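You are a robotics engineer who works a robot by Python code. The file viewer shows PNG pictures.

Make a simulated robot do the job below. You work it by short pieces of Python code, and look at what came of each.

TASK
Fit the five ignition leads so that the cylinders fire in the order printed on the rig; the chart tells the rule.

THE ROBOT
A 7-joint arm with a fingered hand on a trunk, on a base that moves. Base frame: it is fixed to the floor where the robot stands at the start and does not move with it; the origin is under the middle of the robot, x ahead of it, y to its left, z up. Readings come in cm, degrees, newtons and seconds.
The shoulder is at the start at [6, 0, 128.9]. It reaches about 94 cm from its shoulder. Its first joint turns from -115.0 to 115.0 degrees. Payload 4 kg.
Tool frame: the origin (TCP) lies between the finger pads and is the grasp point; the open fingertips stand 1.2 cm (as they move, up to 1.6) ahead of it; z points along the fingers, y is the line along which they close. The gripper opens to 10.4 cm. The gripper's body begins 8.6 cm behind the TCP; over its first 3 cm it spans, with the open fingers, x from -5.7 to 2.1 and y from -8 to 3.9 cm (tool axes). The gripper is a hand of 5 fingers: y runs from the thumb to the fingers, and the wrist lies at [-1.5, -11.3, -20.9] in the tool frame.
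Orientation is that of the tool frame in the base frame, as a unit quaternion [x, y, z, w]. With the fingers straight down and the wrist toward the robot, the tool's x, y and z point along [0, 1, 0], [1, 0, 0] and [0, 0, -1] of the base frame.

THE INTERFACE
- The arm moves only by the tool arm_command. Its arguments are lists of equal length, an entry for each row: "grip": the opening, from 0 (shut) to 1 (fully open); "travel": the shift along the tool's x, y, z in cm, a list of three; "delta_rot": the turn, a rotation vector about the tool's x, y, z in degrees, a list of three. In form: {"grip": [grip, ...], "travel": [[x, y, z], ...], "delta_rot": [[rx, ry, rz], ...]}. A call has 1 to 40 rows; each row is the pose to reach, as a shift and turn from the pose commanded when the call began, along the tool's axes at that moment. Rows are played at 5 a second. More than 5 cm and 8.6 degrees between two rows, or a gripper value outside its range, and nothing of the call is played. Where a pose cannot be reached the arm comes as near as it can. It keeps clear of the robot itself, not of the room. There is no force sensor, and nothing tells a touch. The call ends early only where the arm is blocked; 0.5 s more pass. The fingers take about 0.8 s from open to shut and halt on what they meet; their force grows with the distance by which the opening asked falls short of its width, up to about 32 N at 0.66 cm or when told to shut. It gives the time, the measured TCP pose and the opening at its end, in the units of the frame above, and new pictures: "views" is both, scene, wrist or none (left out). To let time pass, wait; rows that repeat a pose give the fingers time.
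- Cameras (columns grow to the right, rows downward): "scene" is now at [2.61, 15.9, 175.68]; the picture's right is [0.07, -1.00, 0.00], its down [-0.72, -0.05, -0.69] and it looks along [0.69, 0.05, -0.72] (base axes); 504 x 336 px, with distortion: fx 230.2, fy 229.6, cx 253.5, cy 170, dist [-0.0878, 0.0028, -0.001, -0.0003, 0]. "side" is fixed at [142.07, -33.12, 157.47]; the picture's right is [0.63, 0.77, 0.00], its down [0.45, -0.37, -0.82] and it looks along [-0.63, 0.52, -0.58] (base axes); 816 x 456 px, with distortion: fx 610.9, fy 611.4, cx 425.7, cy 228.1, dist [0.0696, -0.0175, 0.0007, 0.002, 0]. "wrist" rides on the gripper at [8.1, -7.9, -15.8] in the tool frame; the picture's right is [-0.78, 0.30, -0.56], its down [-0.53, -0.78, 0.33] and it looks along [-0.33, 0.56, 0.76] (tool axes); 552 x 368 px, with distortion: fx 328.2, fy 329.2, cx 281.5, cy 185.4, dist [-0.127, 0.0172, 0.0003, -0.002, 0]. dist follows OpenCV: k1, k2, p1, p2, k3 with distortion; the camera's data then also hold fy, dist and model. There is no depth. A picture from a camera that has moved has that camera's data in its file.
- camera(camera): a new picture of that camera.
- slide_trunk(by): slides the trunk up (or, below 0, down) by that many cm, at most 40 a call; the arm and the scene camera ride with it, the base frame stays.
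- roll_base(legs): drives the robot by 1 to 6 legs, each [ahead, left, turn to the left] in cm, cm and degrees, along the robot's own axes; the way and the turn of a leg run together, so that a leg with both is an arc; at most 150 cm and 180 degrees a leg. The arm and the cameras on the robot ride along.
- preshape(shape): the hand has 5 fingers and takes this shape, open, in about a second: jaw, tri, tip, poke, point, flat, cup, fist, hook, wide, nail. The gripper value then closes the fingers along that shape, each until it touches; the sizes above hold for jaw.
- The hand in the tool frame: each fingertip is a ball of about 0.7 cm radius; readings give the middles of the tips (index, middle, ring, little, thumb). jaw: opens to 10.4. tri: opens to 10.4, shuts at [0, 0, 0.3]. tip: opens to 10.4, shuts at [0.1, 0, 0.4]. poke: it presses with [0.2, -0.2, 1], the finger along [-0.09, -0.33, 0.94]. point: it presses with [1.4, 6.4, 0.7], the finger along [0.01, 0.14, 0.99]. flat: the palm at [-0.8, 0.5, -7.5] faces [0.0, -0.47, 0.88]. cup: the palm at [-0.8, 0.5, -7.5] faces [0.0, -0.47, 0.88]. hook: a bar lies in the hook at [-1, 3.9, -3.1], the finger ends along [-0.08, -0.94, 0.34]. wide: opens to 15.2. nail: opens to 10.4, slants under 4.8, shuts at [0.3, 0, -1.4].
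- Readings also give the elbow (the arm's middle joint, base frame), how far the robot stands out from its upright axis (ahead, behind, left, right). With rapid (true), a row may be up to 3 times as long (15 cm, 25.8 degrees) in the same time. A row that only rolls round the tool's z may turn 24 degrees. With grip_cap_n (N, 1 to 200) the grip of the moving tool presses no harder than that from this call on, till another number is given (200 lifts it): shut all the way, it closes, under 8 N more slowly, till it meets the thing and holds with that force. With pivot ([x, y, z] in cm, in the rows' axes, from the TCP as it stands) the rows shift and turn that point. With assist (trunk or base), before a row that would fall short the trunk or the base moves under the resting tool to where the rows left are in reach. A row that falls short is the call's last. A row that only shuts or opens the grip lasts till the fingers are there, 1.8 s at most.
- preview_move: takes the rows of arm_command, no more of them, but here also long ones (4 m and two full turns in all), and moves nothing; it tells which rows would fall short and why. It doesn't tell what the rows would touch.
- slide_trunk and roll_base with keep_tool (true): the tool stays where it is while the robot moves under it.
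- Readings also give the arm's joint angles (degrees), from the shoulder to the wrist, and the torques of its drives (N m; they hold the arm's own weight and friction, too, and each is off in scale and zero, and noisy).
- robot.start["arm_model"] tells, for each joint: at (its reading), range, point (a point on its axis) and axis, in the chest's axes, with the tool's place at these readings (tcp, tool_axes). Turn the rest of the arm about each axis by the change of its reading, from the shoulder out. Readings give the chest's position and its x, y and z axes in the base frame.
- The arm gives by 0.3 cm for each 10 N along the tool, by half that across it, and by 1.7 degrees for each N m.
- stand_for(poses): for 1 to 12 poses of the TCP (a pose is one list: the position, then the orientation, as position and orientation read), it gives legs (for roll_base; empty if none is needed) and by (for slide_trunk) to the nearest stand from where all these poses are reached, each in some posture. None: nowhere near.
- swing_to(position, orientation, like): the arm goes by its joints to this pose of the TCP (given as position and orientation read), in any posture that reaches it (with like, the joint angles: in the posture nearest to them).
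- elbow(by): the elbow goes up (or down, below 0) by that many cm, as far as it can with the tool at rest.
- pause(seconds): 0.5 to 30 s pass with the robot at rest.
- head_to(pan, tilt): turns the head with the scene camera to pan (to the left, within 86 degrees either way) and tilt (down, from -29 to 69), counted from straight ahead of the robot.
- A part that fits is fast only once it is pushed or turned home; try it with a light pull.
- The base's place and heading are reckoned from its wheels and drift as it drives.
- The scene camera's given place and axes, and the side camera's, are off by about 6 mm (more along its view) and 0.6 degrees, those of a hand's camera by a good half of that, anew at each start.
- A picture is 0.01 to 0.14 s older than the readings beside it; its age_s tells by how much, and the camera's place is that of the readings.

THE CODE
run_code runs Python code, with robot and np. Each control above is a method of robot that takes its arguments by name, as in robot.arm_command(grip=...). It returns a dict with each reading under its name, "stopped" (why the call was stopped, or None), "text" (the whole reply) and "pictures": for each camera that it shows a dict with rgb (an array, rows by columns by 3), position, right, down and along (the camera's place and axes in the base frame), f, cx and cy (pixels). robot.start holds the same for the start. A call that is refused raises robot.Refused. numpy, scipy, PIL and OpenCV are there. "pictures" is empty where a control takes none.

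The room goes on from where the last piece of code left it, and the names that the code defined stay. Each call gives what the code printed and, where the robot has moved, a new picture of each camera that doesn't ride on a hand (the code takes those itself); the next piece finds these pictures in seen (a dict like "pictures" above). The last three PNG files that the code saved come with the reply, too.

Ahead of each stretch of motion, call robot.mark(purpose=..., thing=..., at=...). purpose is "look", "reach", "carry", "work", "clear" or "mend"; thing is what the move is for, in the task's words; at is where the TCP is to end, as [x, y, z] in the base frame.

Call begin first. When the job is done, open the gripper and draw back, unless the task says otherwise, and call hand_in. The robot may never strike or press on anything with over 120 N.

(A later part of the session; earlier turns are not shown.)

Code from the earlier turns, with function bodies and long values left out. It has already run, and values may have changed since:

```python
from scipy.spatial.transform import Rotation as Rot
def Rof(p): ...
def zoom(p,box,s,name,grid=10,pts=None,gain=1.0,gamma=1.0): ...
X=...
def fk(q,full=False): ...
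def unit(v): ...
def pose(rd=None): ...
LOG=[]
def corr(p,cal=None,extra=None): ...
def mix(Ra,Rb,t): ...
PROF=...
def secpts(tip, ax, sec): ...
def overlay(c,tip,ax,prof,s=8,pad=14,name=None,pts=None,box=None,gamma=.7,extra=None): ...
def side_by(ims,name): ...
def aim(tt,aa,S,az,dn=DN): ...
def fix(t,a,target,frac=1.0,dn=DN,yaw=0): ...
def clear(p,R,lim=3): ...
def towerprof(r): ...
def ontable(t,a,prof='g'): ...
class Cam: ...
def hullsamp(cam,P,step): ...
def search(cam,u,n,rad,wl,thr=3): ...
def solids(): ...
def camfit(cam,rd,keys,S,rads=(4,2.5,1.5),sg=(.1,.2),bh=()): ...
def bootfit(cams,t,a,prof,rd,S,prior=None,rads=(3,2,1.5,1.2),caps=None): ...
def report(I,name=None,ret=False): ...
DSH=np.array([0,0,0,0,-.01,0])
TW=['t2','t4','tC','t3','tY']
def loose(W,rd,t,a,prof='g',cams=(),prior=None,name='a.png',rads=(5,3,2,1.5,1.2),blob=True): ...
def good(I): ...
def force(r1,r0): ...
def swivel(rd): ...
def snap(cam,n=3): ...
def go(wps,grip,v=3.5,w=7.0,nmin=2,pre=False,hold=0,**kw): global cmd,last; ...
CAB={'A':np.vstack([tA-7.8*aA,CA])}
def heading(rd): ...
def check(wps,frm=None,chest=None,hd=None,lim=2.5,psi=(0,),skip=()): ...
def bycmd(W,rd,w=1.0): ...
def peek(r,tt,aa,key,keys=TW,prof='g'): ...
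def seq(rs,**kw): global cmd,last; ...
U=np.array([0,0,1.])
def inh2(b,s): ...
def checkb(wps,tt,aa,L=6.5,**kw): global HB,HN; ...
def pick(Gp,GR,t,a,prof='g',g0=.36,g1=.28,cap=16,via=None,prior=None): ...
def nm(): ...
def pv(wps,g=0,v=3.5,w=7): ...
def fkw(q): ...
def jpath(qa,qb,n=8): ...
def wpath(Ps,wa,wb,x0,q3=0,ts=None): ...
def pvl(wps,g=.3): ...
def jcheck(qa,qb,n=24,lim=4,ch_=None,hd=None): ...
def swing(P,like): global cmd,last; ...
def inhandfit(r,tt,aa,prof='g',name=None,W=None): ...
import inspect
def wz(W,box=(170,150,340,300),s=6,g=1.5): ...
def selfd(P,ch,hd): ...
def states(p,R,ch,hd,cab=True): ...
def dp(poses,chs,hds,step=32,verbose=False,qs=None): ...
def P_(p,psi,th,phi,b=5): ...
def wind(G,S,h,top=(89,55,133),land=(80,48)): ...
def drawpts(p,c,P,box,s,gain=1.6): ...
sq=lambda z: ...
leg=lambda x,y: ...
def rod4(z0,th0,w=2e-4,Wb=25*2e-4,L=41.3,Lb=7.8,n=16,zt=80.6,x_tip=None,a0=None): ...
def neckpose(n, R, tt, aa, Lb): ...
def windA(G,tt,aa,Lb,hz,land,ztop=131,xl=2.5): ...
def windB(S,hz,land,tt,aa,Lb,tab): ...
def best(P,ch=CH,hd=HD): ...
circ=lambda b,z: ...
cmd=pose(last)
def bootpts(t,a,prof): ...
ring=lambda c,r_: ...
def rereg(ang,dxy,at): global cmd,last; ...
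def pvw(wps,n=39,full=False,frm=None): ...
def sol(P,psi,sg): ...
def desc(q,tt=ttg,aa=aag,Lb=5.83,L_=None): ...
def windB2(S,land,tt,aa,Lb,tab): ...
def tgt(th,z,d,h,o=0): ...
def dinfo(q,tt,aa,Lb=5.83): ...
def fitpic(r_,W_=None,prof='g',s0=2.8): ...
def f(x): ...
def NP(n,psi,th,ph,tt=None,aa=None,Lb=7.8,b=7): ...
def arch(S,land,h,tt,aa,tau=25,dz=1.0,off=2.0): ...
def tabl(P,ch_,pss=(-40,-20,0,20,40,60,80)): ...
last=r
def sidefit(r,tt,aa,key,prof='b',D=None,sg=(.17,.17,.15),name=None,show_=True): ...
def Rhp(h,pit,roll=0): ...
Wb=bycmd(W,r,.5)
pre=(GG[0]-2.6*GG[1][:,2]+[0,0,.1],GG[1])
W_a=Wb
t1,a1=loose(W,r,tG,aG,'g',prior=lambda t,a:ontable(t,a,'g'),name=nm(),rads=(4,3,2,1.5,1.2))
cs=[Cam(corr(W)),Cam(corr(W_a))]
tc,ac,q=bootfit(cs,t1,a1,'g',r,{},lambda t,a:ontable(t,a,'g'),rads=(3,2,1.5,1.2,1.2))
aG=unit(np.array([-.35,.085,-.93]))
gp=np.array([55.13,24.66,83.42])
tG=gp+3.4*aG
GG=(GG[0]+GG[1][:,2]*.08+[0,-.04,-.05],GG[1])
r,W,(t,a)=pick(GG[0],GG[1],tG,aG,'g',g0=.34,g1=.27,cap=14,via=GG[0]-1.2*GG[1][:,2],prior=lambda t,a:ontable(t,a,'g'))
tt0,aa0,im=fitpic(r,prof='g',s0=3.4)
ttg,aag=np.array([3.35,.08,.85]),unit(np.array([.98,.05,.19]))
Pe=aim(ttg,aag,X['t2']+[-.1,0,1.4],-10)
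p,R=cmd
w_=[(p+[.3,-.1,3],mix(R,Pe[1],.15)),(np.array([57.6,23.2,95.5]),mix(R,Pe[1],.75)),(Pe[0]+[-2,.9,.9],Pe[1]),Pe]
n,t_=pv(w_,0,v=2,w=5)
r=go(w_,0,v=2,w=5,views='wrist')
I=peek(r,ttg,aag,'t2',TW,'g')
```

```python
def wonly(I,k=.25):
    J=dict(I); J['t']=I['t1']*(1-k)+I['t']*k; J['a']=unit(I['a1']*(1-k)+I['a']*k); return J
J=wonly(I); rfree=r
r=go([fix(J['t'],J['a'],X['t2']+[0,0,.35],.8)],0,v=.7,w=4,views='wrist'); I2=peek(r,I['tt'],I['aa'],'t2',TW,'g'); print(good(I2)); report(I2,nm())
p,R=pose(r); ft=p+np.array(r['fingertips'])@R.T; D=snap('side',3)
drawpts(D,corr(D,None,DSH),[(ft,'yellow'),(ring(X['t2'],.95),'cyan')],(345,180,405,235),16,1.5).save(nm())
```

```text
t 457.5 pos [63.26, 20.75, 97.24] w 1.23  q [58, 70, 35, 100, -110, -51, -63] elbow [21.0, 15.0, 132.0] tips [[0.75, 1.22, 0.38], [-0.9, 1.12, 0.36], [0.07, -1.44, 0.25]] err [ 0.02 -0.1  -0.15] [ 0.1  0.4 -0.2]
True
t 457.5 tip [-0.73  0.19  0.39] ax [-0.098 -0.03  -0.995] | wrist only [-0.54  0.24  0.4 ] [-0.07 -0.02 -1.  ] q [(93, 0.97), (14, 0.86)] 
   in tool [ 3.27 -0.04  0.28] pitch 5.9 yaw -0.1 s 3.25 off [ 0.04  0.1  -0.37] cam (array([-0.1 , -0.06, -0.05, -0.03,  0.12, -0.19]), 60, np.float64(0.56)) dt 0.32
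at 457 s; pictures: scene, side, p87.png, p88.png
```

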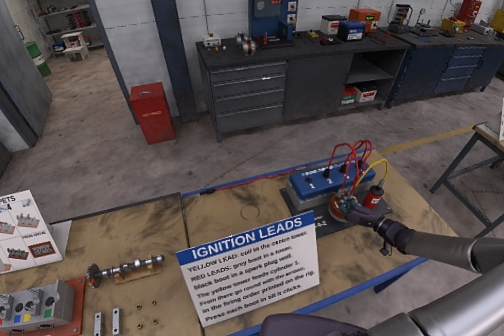

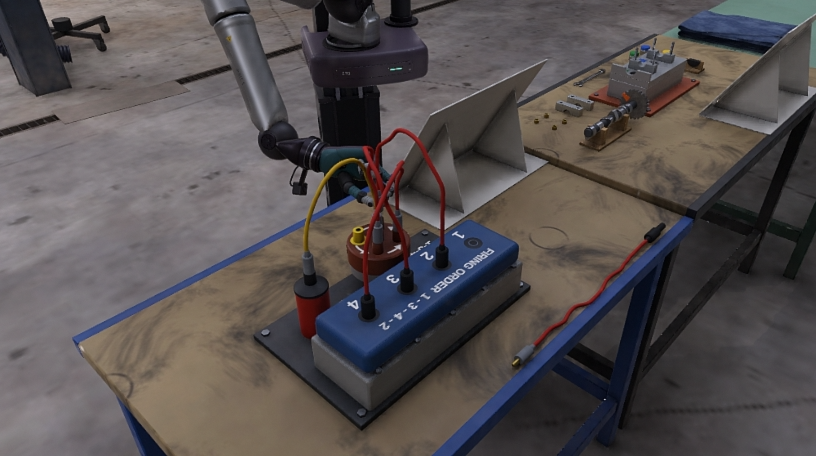

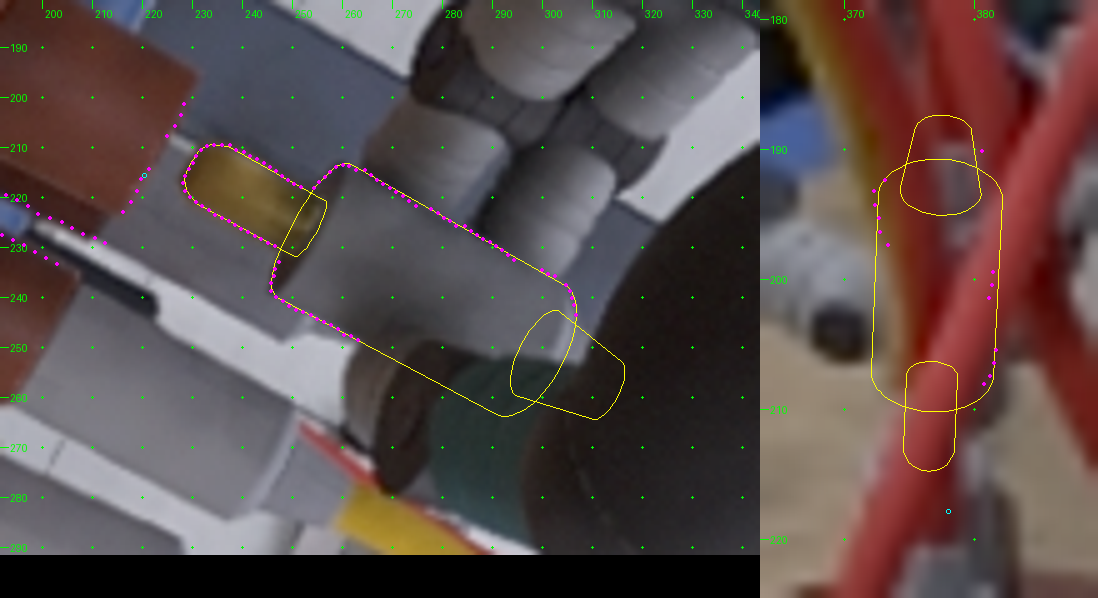

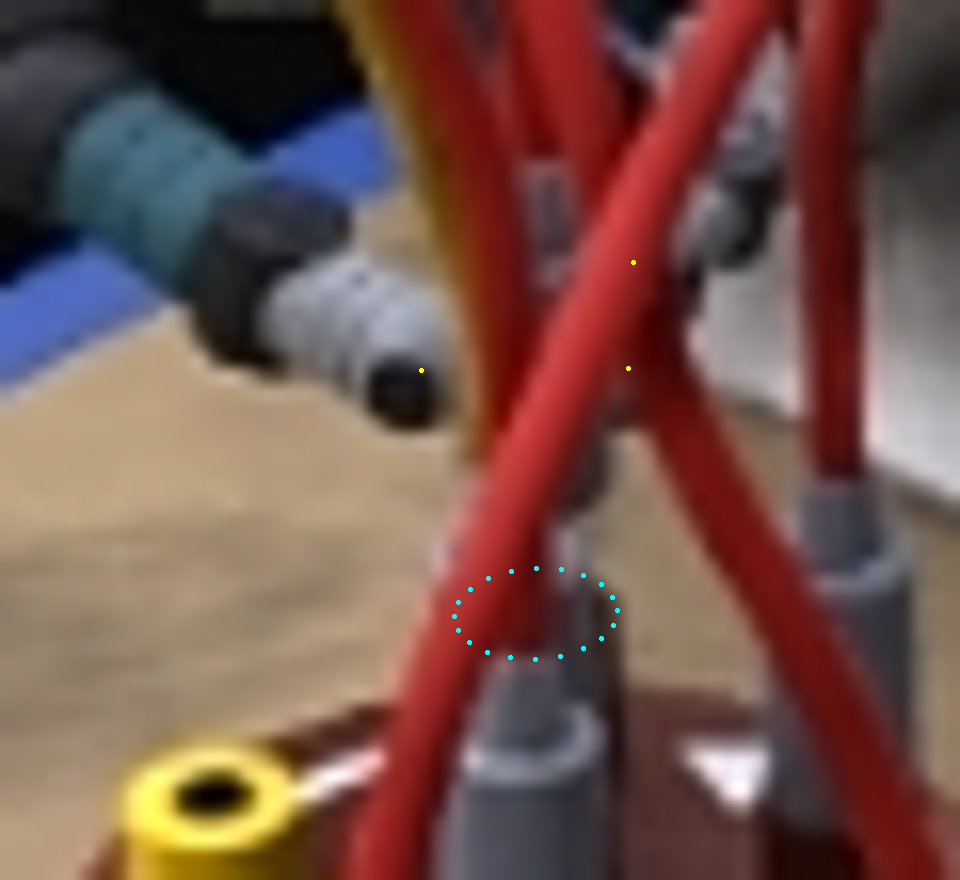

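```python
for r_ in LOG[-14:]:
    if 'wrist' in r_.get('pictures',{}):
        W_=r_['pictures']['wrist']; p,R=pose(r_); print(r_['t'],(R.T@(W_['position']-p)).round(2),(R.T@W_['along']).round(3),(R.T@W_['right']).round(3))
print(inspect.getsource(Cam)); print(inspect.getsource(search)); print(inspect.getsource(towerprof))
wz(I2['W'],(130,140,330,320),6,1.5).save(nm())
```

```text
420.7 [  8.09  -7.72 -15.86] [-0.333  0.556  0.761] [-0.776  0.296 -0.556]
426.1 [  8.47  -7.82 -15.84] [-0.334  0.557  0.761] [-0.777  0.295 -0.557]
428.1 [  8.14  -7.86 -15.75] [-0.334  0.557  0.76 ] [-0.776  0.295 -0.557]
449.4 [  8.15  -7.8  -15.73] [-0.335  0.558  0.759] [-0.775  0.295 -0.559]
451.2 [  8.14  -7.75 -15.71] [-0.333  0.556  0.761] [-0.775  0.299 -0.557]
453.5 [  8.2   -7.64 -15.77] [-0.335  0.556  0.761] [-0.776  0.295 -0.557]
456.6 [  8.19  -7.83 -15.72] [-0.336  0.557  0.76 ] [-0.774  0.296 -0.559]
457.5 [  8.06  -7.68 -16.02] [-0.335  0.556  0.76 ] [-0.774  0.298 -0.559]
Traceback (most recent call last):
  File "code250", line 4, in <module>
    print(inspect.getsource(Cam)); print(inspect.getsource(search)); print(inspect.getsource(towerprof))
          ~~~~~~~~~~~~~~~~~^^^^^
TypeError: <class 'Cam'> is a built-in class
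at 457 s; pictures: none, as the robot has not moved
```

```python
cs_l=[];Rs_l=[]
for r_ in LOG:
    if 'wrist' in r_.get('pictures',{}):
        W_=r_['pictures']['wrist']; p,R=pose(r_); cs_l.append(R.T@(W_['position']-p)); Rs_l.append(Rof(W_)@R)
CT=np.median(cs_l,0); RT=Rot.from_matrix(np.array(Rs_l)).mean().as_matrix(); print(len(cs_l),CT.round(2),np.std(cs_l,0).round(2))
def camW(r,W=None,wc=.3):
    W=r['pictures']['wrist'] if W is None else W; p,R=pose(r); Rc=Rof(W).T@RT; R2=Rot.from_matrix([R,Rc,r['cmd'][1]]).mean([1,1,2*wc/(1-wc)]).as_matrix()
    p2=((p+W['position']-R2@CT)/2)*(1-wc)+wc*r['cmd'][0]; M=RT@R2.T
    q={k:v for k,v in W.items() if k[0]!='_'}; q.update(position=p2+R2@CT,right=M[0],down=M[1],along=M[2])
    r2=dict(r); r2['position']=p2.tolist(); r2['orientation']=Rot.from_matrix(R2).as_quat().tolist(); return q,r2
def peekw(r,tt,aa,key,keys=TW,prof='g',W=None,ym=None,yaw=None,rads=(7,5,3,2,1.5),bi=0):
    W,rd=camW(r,W); S=solids(); p,R=pose(rd); f=np.array(rd['fingertips']); m=(f[0]+f[1])/4+f[4]/2; cw=Cam(corr(W)); c0=Cam(corr(W)); t,a=p+R@tt,R@aa
    if ym is not None: m[1]=ym
    yw=(f[0,1]-f[1,1])/1.7*.4 if yaw is None else yaw
    e=camfit(cw,rd,keys,S,rads=rads,sg=(.2,.25),bh=[hullsamp(cw,secpts(t,a,sec),3)[3] for sec in PROF[prof][:2]]) if keys else None
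    Qm=cw.R.T@c0.R; t=cw.p+Qm@(t-c0.p); a=Qm@a; p=cw.p+Qm@(p-c0.p); R=Qm@R; rd=dict(rd); rd['position']=p.tolist(); rd['orientation']=Rot.from_matrix(R).as_quat().tolist()
    def prior(t,a):
        t_=R.T@(t-p);a_=R.T@a; off=t_-((t_-m)@a_)*a_-m; return np.r_[off[1]/.05,off[2]/.35,(a_[1]-yw)/.035]
    t,a,q=bootfit([cw],t,a,prof,rd,S,prior,rads=(4,2.5,1.5,1.2,1.2)); t_=R.T@(t-p);a_=R.T@a; s=(t_-m)@a_
    print('t',r['t'],'tip',(t-X[key]).round(2),'ax',a.round(3),q,'| tool',t_.round(2),'pitch',np.degrees(np.arctan2(a_[2],a_[0])).round(1),'yaw',np.degrees(np.arcsin(a_[1])).round(1),'s',s.round(2),'off',(t_-s*a_-m).round(2),'| TCP',p.round(2),'cmd',r['cmd'][0].round(2),None if e is None else (e[0].round(2),e[1],round(e[2],2)))
    im=overlay(cw.out(),t,a,PROF[prof],s=5,pts=np.vstack([cw.pts]+([cw.dbg] if hasattr(cw,'dbg') else [])),pad=50,extra=X[key])
    return dict(t=t,a=a,tt=t_,aa=a_,q=q,im=im,r=r,p=p,R=R,cw=cw)
Ja=peekw(I['r'],ttg,aag,'t2'); Jb=peekw(I2['r'],ttg,aag,'t2'); Jc=peekw(I2['r'],ttg,aag,'t2',W=snap('wrist',4)); side_by([Ja['im'],Jc['im']],nm())
```

```text
85 [  8.13  -7.81 -15.81] [0.09 0.08 0.08]
t 456.6 tip [-0.1  -0.31  1.3 ] ax [-0.035 -0.007 -0.999] [(93, 0.91)] | tool [ 3.34 -0.02  0.76] pitch 9.2 yaw 1.7 s 3.37 off [ 0.01  0.01 -0.09] | TCP [63.4  20.34 98.21] cmd [63.29 20.59 98.34] (array([-0.15,  0.12,  0.01,  0.28,  0.08, -0.25]), 128, np.float64(0.35))
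t 457.5 tip [-0.31 -0.08  0.4 ] ax [-0.072 -0.018 -0.997] [(94, 0.95)] | tool [ 3.34 -0.09  0.66] pitch 7.2 yaw 0.7 s 3.36 off [ 0.01  0.01 -0.08] | TCP [63.3  20.61 97.29] cmd [63.24 20.85 97.39] (array([-0.14,  0.12,  0.01,  0.23,  0.03, -0.27]), 130, np.float64(0.42))
t 457.5 tip [-0.3  -0.07  0.4 ] ax [-0.069 -0.014 -0.998] [(93, 0.95)] | tool [ 3.34 -0.08  0.67] pitch 7.3 yaw 0.9 s 3.36 off [ 0.01  0.   -0.07] | TCP [63.3  20.61 97.29] cmd [63.24 20.85 97.39] (array([-0.14,  0.12,  0.01,  0.22,  0.04, -0.27]), 129, np.float64(0.41))
at 457 s; pictures: p89.png
```

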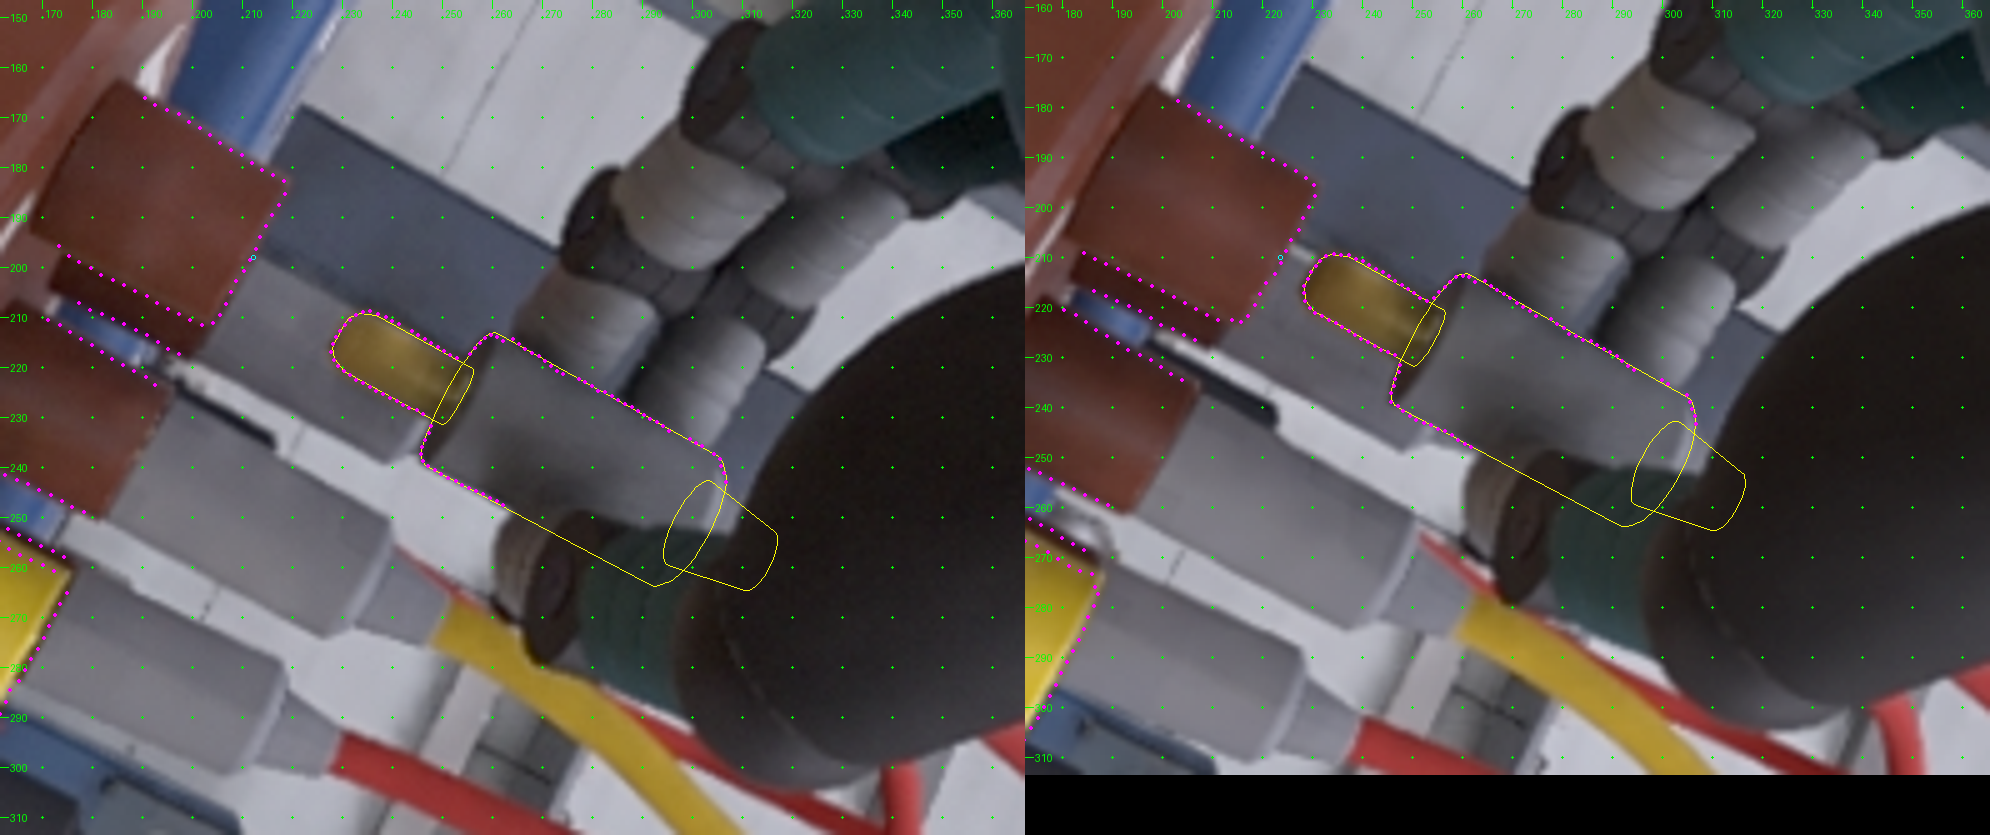

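```python
t_=X['t2']+[-.19,-.02,.4]; a_=unit(np.array([-.045,-.005,-1]))
r=go([fix(t_,a_,X['t2']+[0,0,.2],1),fix(t_,a_,X['t2']-[0,0,.95],1)],0,v=.35,views='wrist'); print(force(r,rfree).round(1)); J=peekw(r,Jc['tt'],Jc['aa'],'t2'); side_by([J['im'],wz(r['pictures']['wrist'],(190,170,330,290),6)],nm())
```

```text
t 458.8 pos [63.22, 21.06, 96.5] w 1.23  q [59, 74, 36, 99, -111, -52, -66] elbow [21.0, 14.0, 130.0] tips [[0.75, 1.22, 0.38], [-0.85, 1.28, 0.39], [-0.25, -1.44, 0.26]] err [-0.05  0.21  0.47] [-0.1 -0.5 -0. ]
[1.2 2.1 8.7]
t 458.8 tip [ 0.49  0.03 -0.16] ax [ 0.136 -0.083 -0.987] [(80, 0.9)] | tool [ 3.02 -0.17  1.15] pitch 16.4 yaw -1.6 s 3.28 off [ 0.03  0.01 -0.1 ] | TCP [63.39 20.89 96.47] cmd [63.27 20.85 96.03] (array([-0.01,  0.16,  0.1 ,  0.15, -0.02, -0.07]), 121, np.float64(0.59))
at 459 s; pictures: scene, side, p90.png
```

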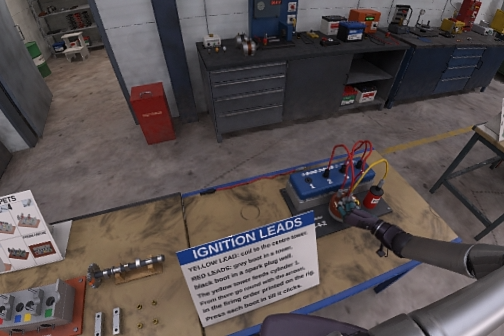

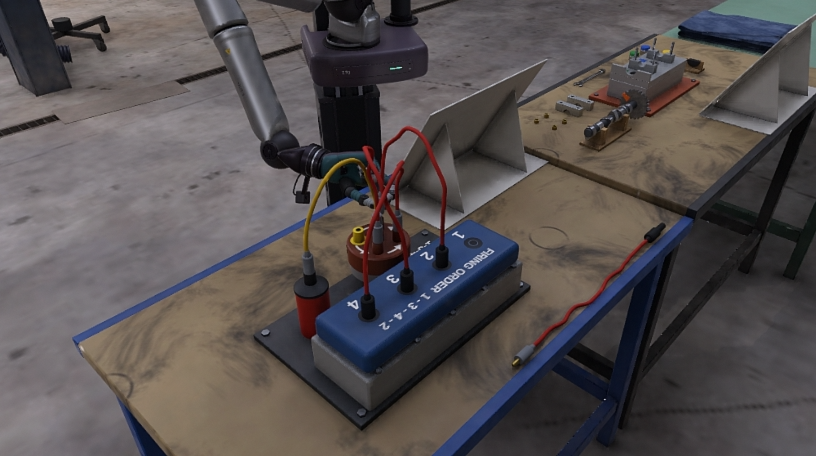

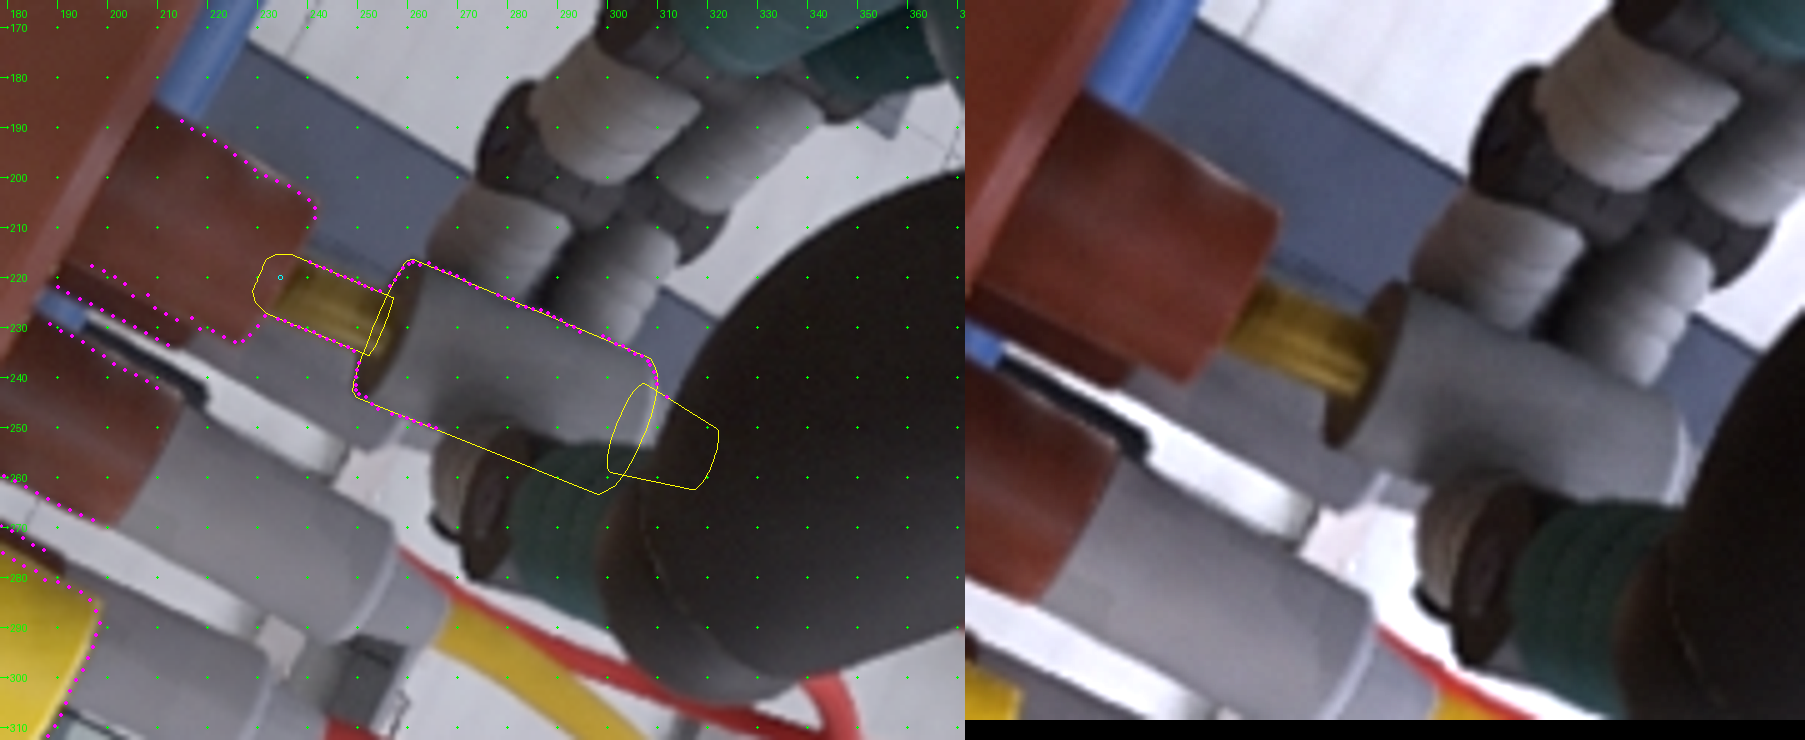

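```python
p,R=cmd
r=go([(p+[.08,-.12,.58],R)],0,v=.4,views='wrist'); print(force(r,rfree).round(1)); J=peekw(r,np.array([3.2,-.3,.7]),unit(np.array([.99,-.05,.13])),'t2'); side_by([J['im'],wz(r['pictures']['wrist'],(190,170,330,290),6)],nm())
```

```text
t 459.7 pos [63.36, 20.63, 96.44] w 1.23  q [59, 73, 36, 99, -111, -52, -65] elbow [20.0, 14.0, 130.0] tips [[0.71, 1.32, 0.43], [-0.83, 1.15, 0.37], [0.09, -1.34, 0.13]] err [ 0.01 -0.1  -0.17] [-0.1  0.2 -0.3]
[ 0.4 -0.1 -1.9]
t 459.7 tip [-0.08  0.01 -0.5 ] ax [-0.062  0.024 -0.998] [(66, 0.92)] | tool [3.39 0.11 0.62] pitch 4.8 yaw 2.6 s 3.4 off [-0.01  0.01  0.07] | TCP [63.38 20.5  96.44] cmd [63.35 20.73 96.61] (array([-0.16,  0.09, -0.07,  0.17,  0.09, -0.14]), 122, np.float64(0.34))
at 460 s; pictures: scene, side, p91.png
```

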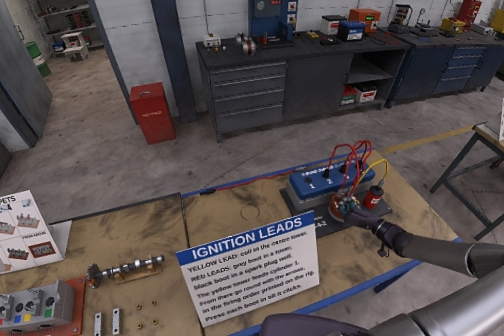

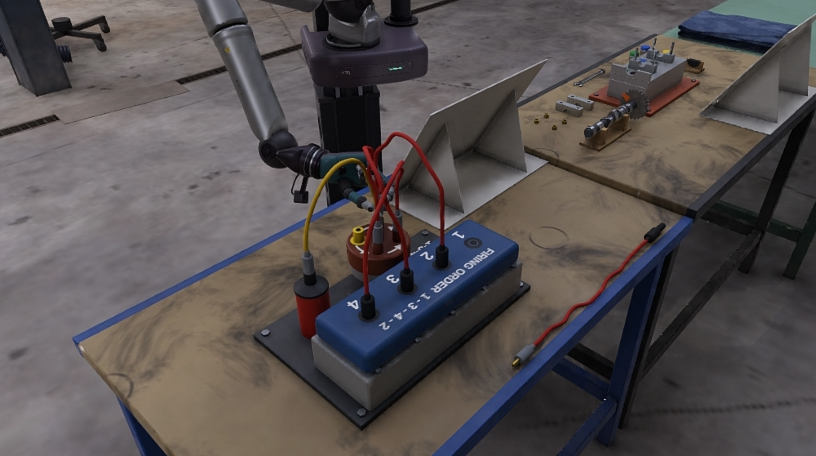

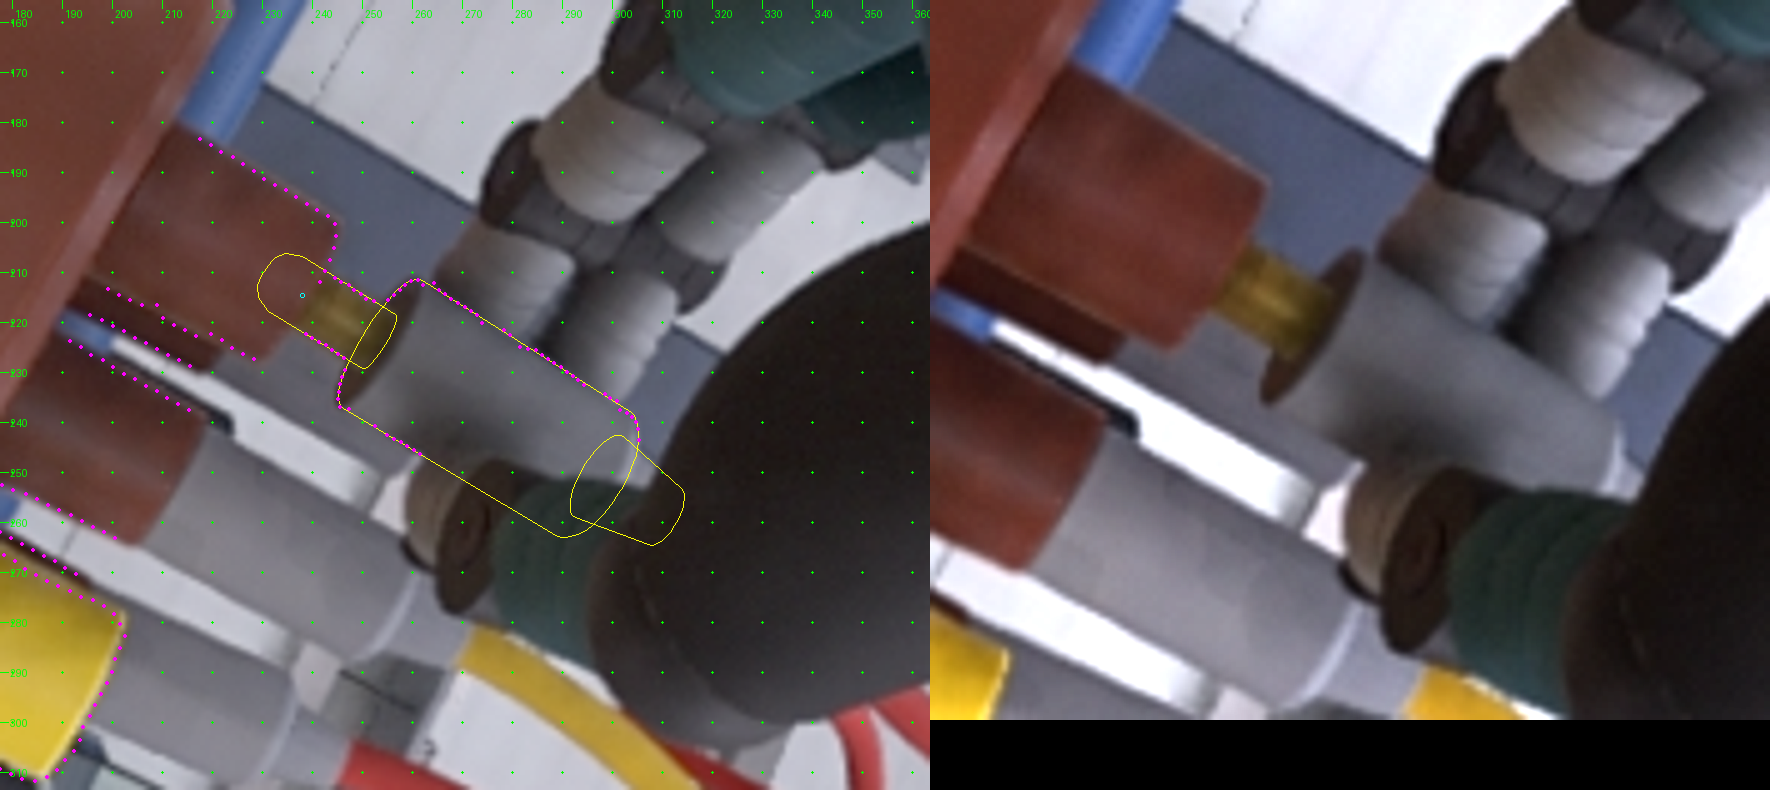

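```python
from scipy.optimize import nnls
byt={r_['t']:r_ for r_ in LOG}
pairs=[(333.3,330.3),(338.1,336.2),(343.1,341.3),(344.6,341.3),(432.3,430.4),(434.6,438.3),(440.3,438.3),(441.8,438.3),(458.8,457.5),(302.0,300.6),(307.1,305.3),(104.5,101.0),(135.0,133.3),(202.9,200.9),(184.2,179.9),(130.3,128.5)]
def Jw(r_):
    q=np.array(r_['joint angles']); pp,RR,pts,axs=fk(q,True); Rc=Rot.from_euler('z',heading(r_),degrees=True).as_matrix(); return np.cross(axs,pp-pts)@Rc.T,axs@Rc.T,Rc
A=[];b=[];rec=[]
for t1,t0 in pairs:
    r1,r0=byt[t1],byt[t0]
    if 'cmd' not in r1: continue
    Jv,Ja_,Rc=Jw(r1); F=Rc@force(r1,r0); tau=Jv@F
    e=np.array(r1['position'])-r1['cmd'][0]; er=Rot.from_matrix(pose(r1)[1]@r1['cmd'][1].T).as_rotvec()
    A.append(np.r_[(Jv*tau[:,None]).T,20*(Ja_*tau[:,None]).T]); b.append(np.r_[e,20*er]); rec.append((t1,F,e))
kq,res=nnls(np.vstack(A),np.concatenate(b)); print(kq*1e6,res/np.sqrt(6*len(A)))
for (t1,F,e),A_ in zip(rec,A): print(t1,F.round(1),e.round(2),(A_@kq)[:3].round(2))
def give(r_,F):
    Jv,Ja_,Rc=Jw(r_); dq=kq*(Jv@np.array(F,float)); return Jv.T@dq,np.degrees(Ja_.T@dq)
print(give(last,[0,0,20]))
```

```text
[15.07623852  9.15155864  0.          0.         32.68918065 51.16376299
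 66.73088394] 0.133021785179398
333.3 [-0.5  0.9  6.5] [-0.18  0.05  0.43] [-0.02  0.22  0.27]
338.1 [ 1.3 -2.2 16.7] [-0.11  0.11  0.93] [0.16 0.23 0.61]
343.1 [ 1.1  0.1 21.3] [-0.13  0.23  1.13] [0.08 0.46 0.9 ]
344.6 [ 0.   1.9 -5.2] [-0.01  0.09 -0.28] [-0.08 -0.01 -0.17]
432.3 [-0.8  0.6  7.1] [0.05 0.09 0.53] [ 0.06 -0.03  0.44]
434.6 [-3.   4.4 12.8] [0.01 0.19 0.99] [0.17 0.12 0.76]
440.3 [-1.4  2.8 17.6] [0.16 0.3  1.35] [0.22 0.03 1.1 ]
441.8 [-0.1  0.9 -8.5] [-0.01 -0.02 -0.34] [-0.06  0.11 -0.55]
458.8 [0.8 1.7 9.2] [-0.05  0.21  0.47] [0.06 0.11 0.32]
302.0 [ 0.   0.6 19.6] [0.04 0.09 1.15] [0.29 0.19 1.12]
307.1 [-0.4  0.1 16.6] [0.07 0.02 0.87] [0.24 0.15 0.93]
104.5 [ 1.7 -1.   8. ] [0.01 0.09 0.66] [0.13 0.05 0.41]
135.0 [-1.  -0.3 15.4] [0.05 0.07 0.94] [0.23 0.19 0.99]
202.9 [-0.8 -0.6 10.2] [-0.04  0.15  1.  ] [0.14 0.17 0.67]
184.2 [ 2.4  0.  18.1] [-0.09  0.11  1.01] [0.18 0.31 0.97]
130.3 [1.3 1.  6.2] [ 0.09 -0.04  0.57] [0.13 0.1  0.45]
(array([0.0682037 , 0.0381172 , 0.67876909]), array([ 0.13891278, -1.16493152,  0.33982723]))
at 460 s; pictures: none, as the robot has not moved
```

```python
robot.mark(purpose='work',thing="red lead's grey boot: press into tower 2",at=[63.3,20.6,95.4])
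p,R=cmd
r=go([(p+[.0,-.1,-1.2],R)],0,v=.4,views='wrist'); print(force(r,rfree).round(1)); J=peekw(r,np.array([3.3,-.05,.65]),unit(np.array([.99,0,.11])),'t2'); side_by([J['im'],wz(r['pictures']['wrist'],(190,170,330,290),6)],nm())
```

```text
t 461.0 pos [63.17, 20.82, 95.81] w 1.15  q [59, 74, 35, 98, -112, -52, -66] elbow [21.0, 14.0, 129.0] tips [[0.82, 1.24, 0.44], [-0.83, 1.15, 0.37], [-0.1, -1.43, 0.33]] err [-0.18  0.19  0.4 ] [ 0.  -0.3  0. ]
[0.4 1.  6.2]
t 461.0 tip [-0.3  -0.03 -0.92] ax [-0.093  0.009 -0.996] [(51, 0.88)] | tool [ 3.22 -0.03  0.42] pitch 2.7 yaw 1.3 s 3.27 off [ 0.    0.01 -0.1 ] | TCP [63.33 20.56 95.81] cmd [63.35 20.63 95.41] (array([-0.02,  0.21,  0.01,  0.19, -0.02, -0.11]), 110, np.float64(0.46))
at 461 s; pictures: scene, side, p92.png
```

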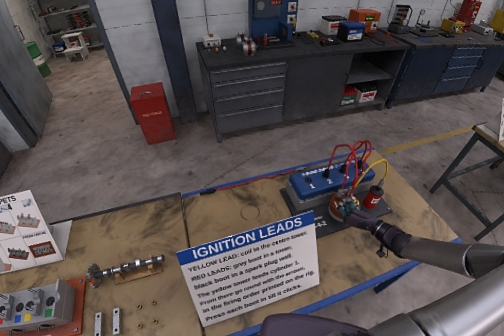

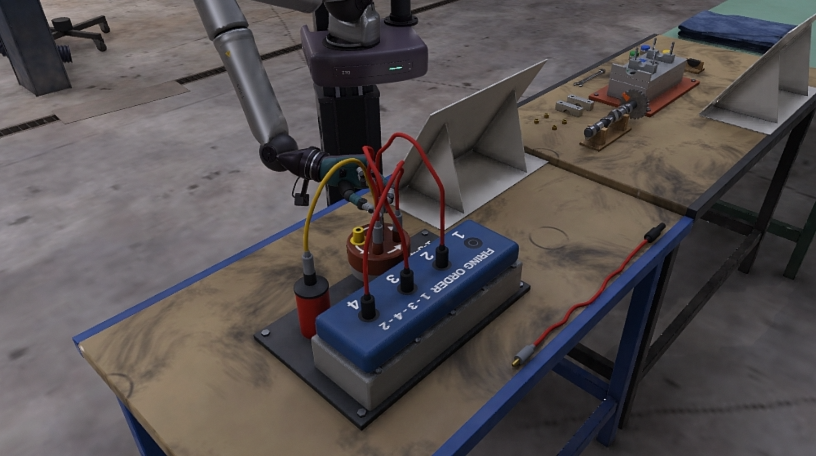

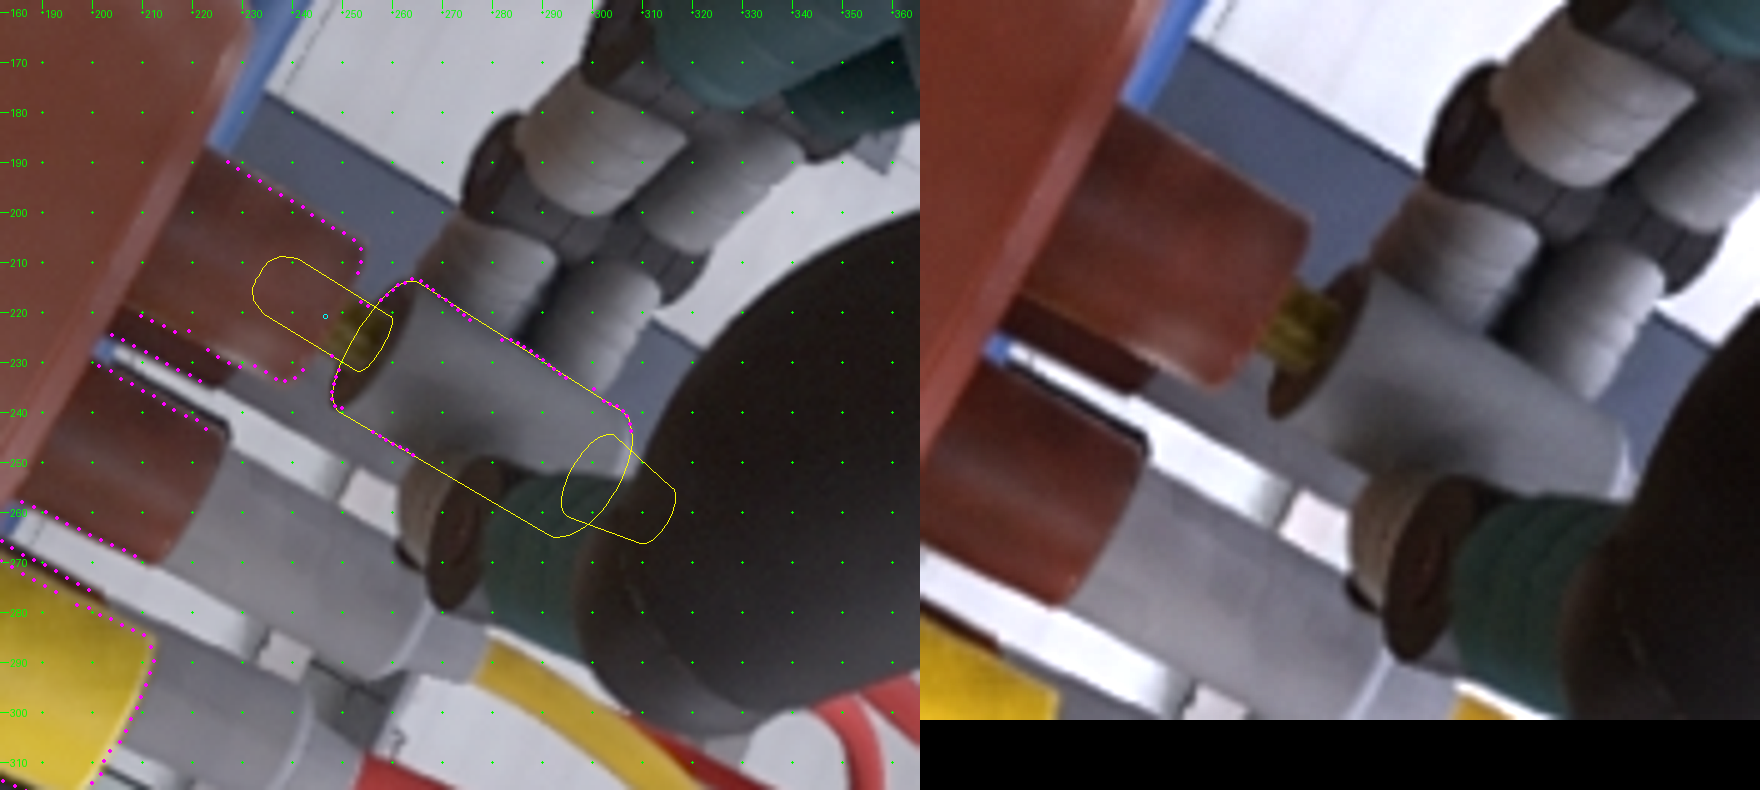

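```python
p,R=cmd; print(R.round(3)); Rn=Rhp(-10,10.5,0); pn=np.array([63.27,20.76,96.88]); p1=p+[0,.08,.5]
r=seq([(p1,R,0),(p1,R,.25),((p1+pn)/2,mix(R,Rn,.5),.25),(pn,Rn,.25),(pn,Rn,.25),(pn,Rn,0)],grip_cap_n=20,views='wrist'); r6=r; F=force(r,rfree); print(F.round(1))
J=peekw(r,*inh2(10.5,4.25),'t2',ym=-.08,yaw=0); ims=[J['im']]
if np.abs(F[:2]).max()<2.5 and r['fingertips'][1][1]-r['fingertips'][4][1]>1.9:
    r=go([(pn+[.05,-.22,-2.0],Rn)],0,v=.45,hold=1,views='wrist'); print(force(r,rfree).round(1)); ims.append(wz(r['pictures']['wrist'],(190,170,330,290),6))
side_by(ims,nm())
```

```text
[[-0.148  0.166  0.975]
 [-0.01   0.986 -0.169]
 [-0.989 -0.034 -0.144]]
t 464.1 pos [63.32, 20.96, 96.99] w 1.1  q [59, 72, 35, 99, -111, -52, -62] elbow [21.0, 14.0, 131.0] tips [[0.89, 1.1, 0.37], [-0.84, 1.02, 0.19], [0.01, -1.43, 0.2]] err [0.05 0.2  0.11] [ 0.2 -0.2  0.3]
[ 2.1  1.1 -0. ]
t 464.1 tip [ 0.15  0.06 -0.93] ax [ 0.053 -0.02  -0.998] [(78, 0.95)] | tool [ 4.23 -0.14  1.1 ] pitch 13.7 yaw -0.8 s 4.29 off [ 0.04 -0.   -0.16] | TCP [63.44 20.71 96.91] cmd [63.27 20.76 96.88] (array([-0.13,  0.14,  0.03,  0.12,  0.05, -0.06]), 117, np.float64(0.42))
t 465.9 pos [63.4, 20.98, 96.1] w 0.93  q [59, 74, 36, 97, -112, -53, -63] elbow [21.0, 13.0, 130.0] tips [[0.97, 0.99, 0.45], [-0.9, 1.03, 0.43], [-0.21, -1.54, 0.28]] err [0.08 0.44 1.22] [ 0.2 -1.2  0.3]
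[ 3.5  4.5 20.3]
at 466 s; pictures: scene, side, p93.png
```

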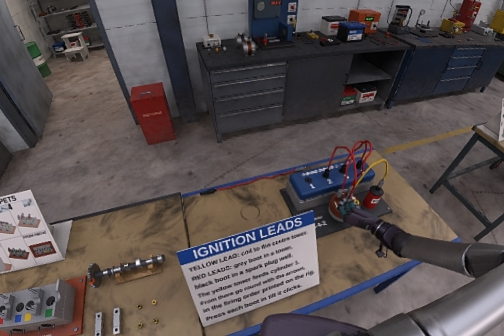

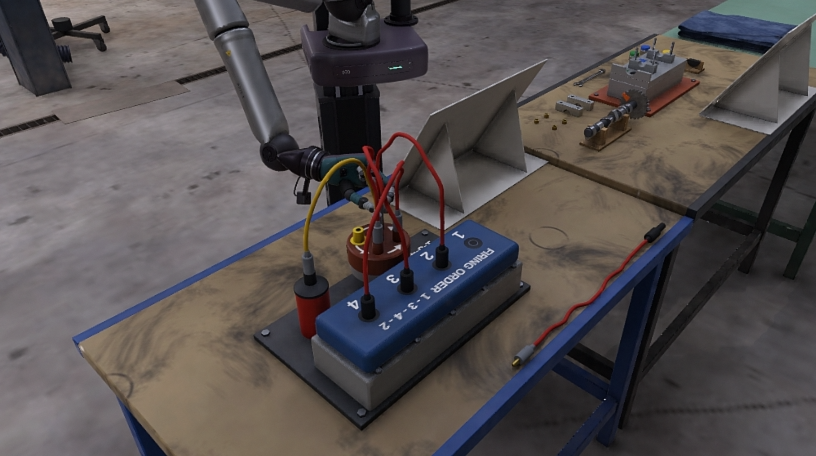

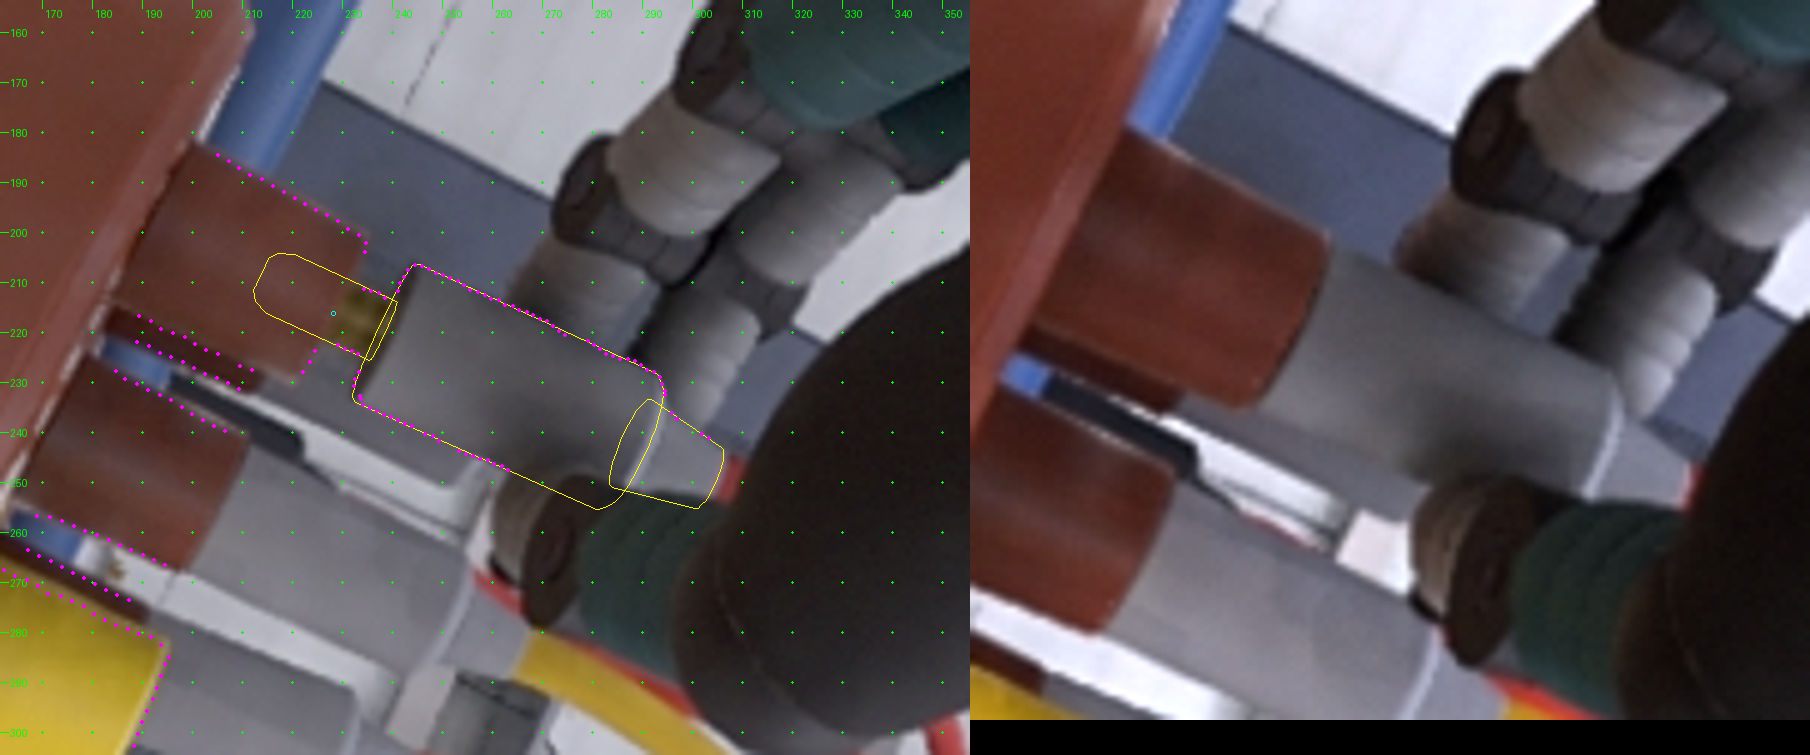

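```python
robot.mark(purpose='work',thing="red lead's grey boot: light pull to check",at=[63.3,20.7,96.4])
p,R=cmd
r=go([(p+[-.05,.2,1.85],R)],0,v=.6,hold=1,views='wrist',grip_cap_n=12); print(force(r,rfree).round(1)); wz(r['pictures']['wrist'],(170,160,330,290),6).save(nm())
D=snap('side',4); Sx=snap('scene',4); zoom(D,(290,110,520,330),5,nm(),grid=10,gain=1.3); zoom(Sx,(290,120,400,230),9,nm(),grid=10,gain=1.3)
```

```text
t 467.5 pos [63.31, 20.87, 96.48] w 1.0  q [59, 72, 36, 99, -111, -52, -62] elbow [21.0, 14.0, 130.0] tips [[0.86, 1.19, 0.56], [-0.82, 1.02, 0.42], [0.11, -1.54, 0.38]] err [ 0.04  0.13 -0.25] [-0.   0.4 -0.2]
[ 0.6  1.3 -6.7]
at 468 s; pictures: scene, side, p94.png, p95.png, p96.png
```

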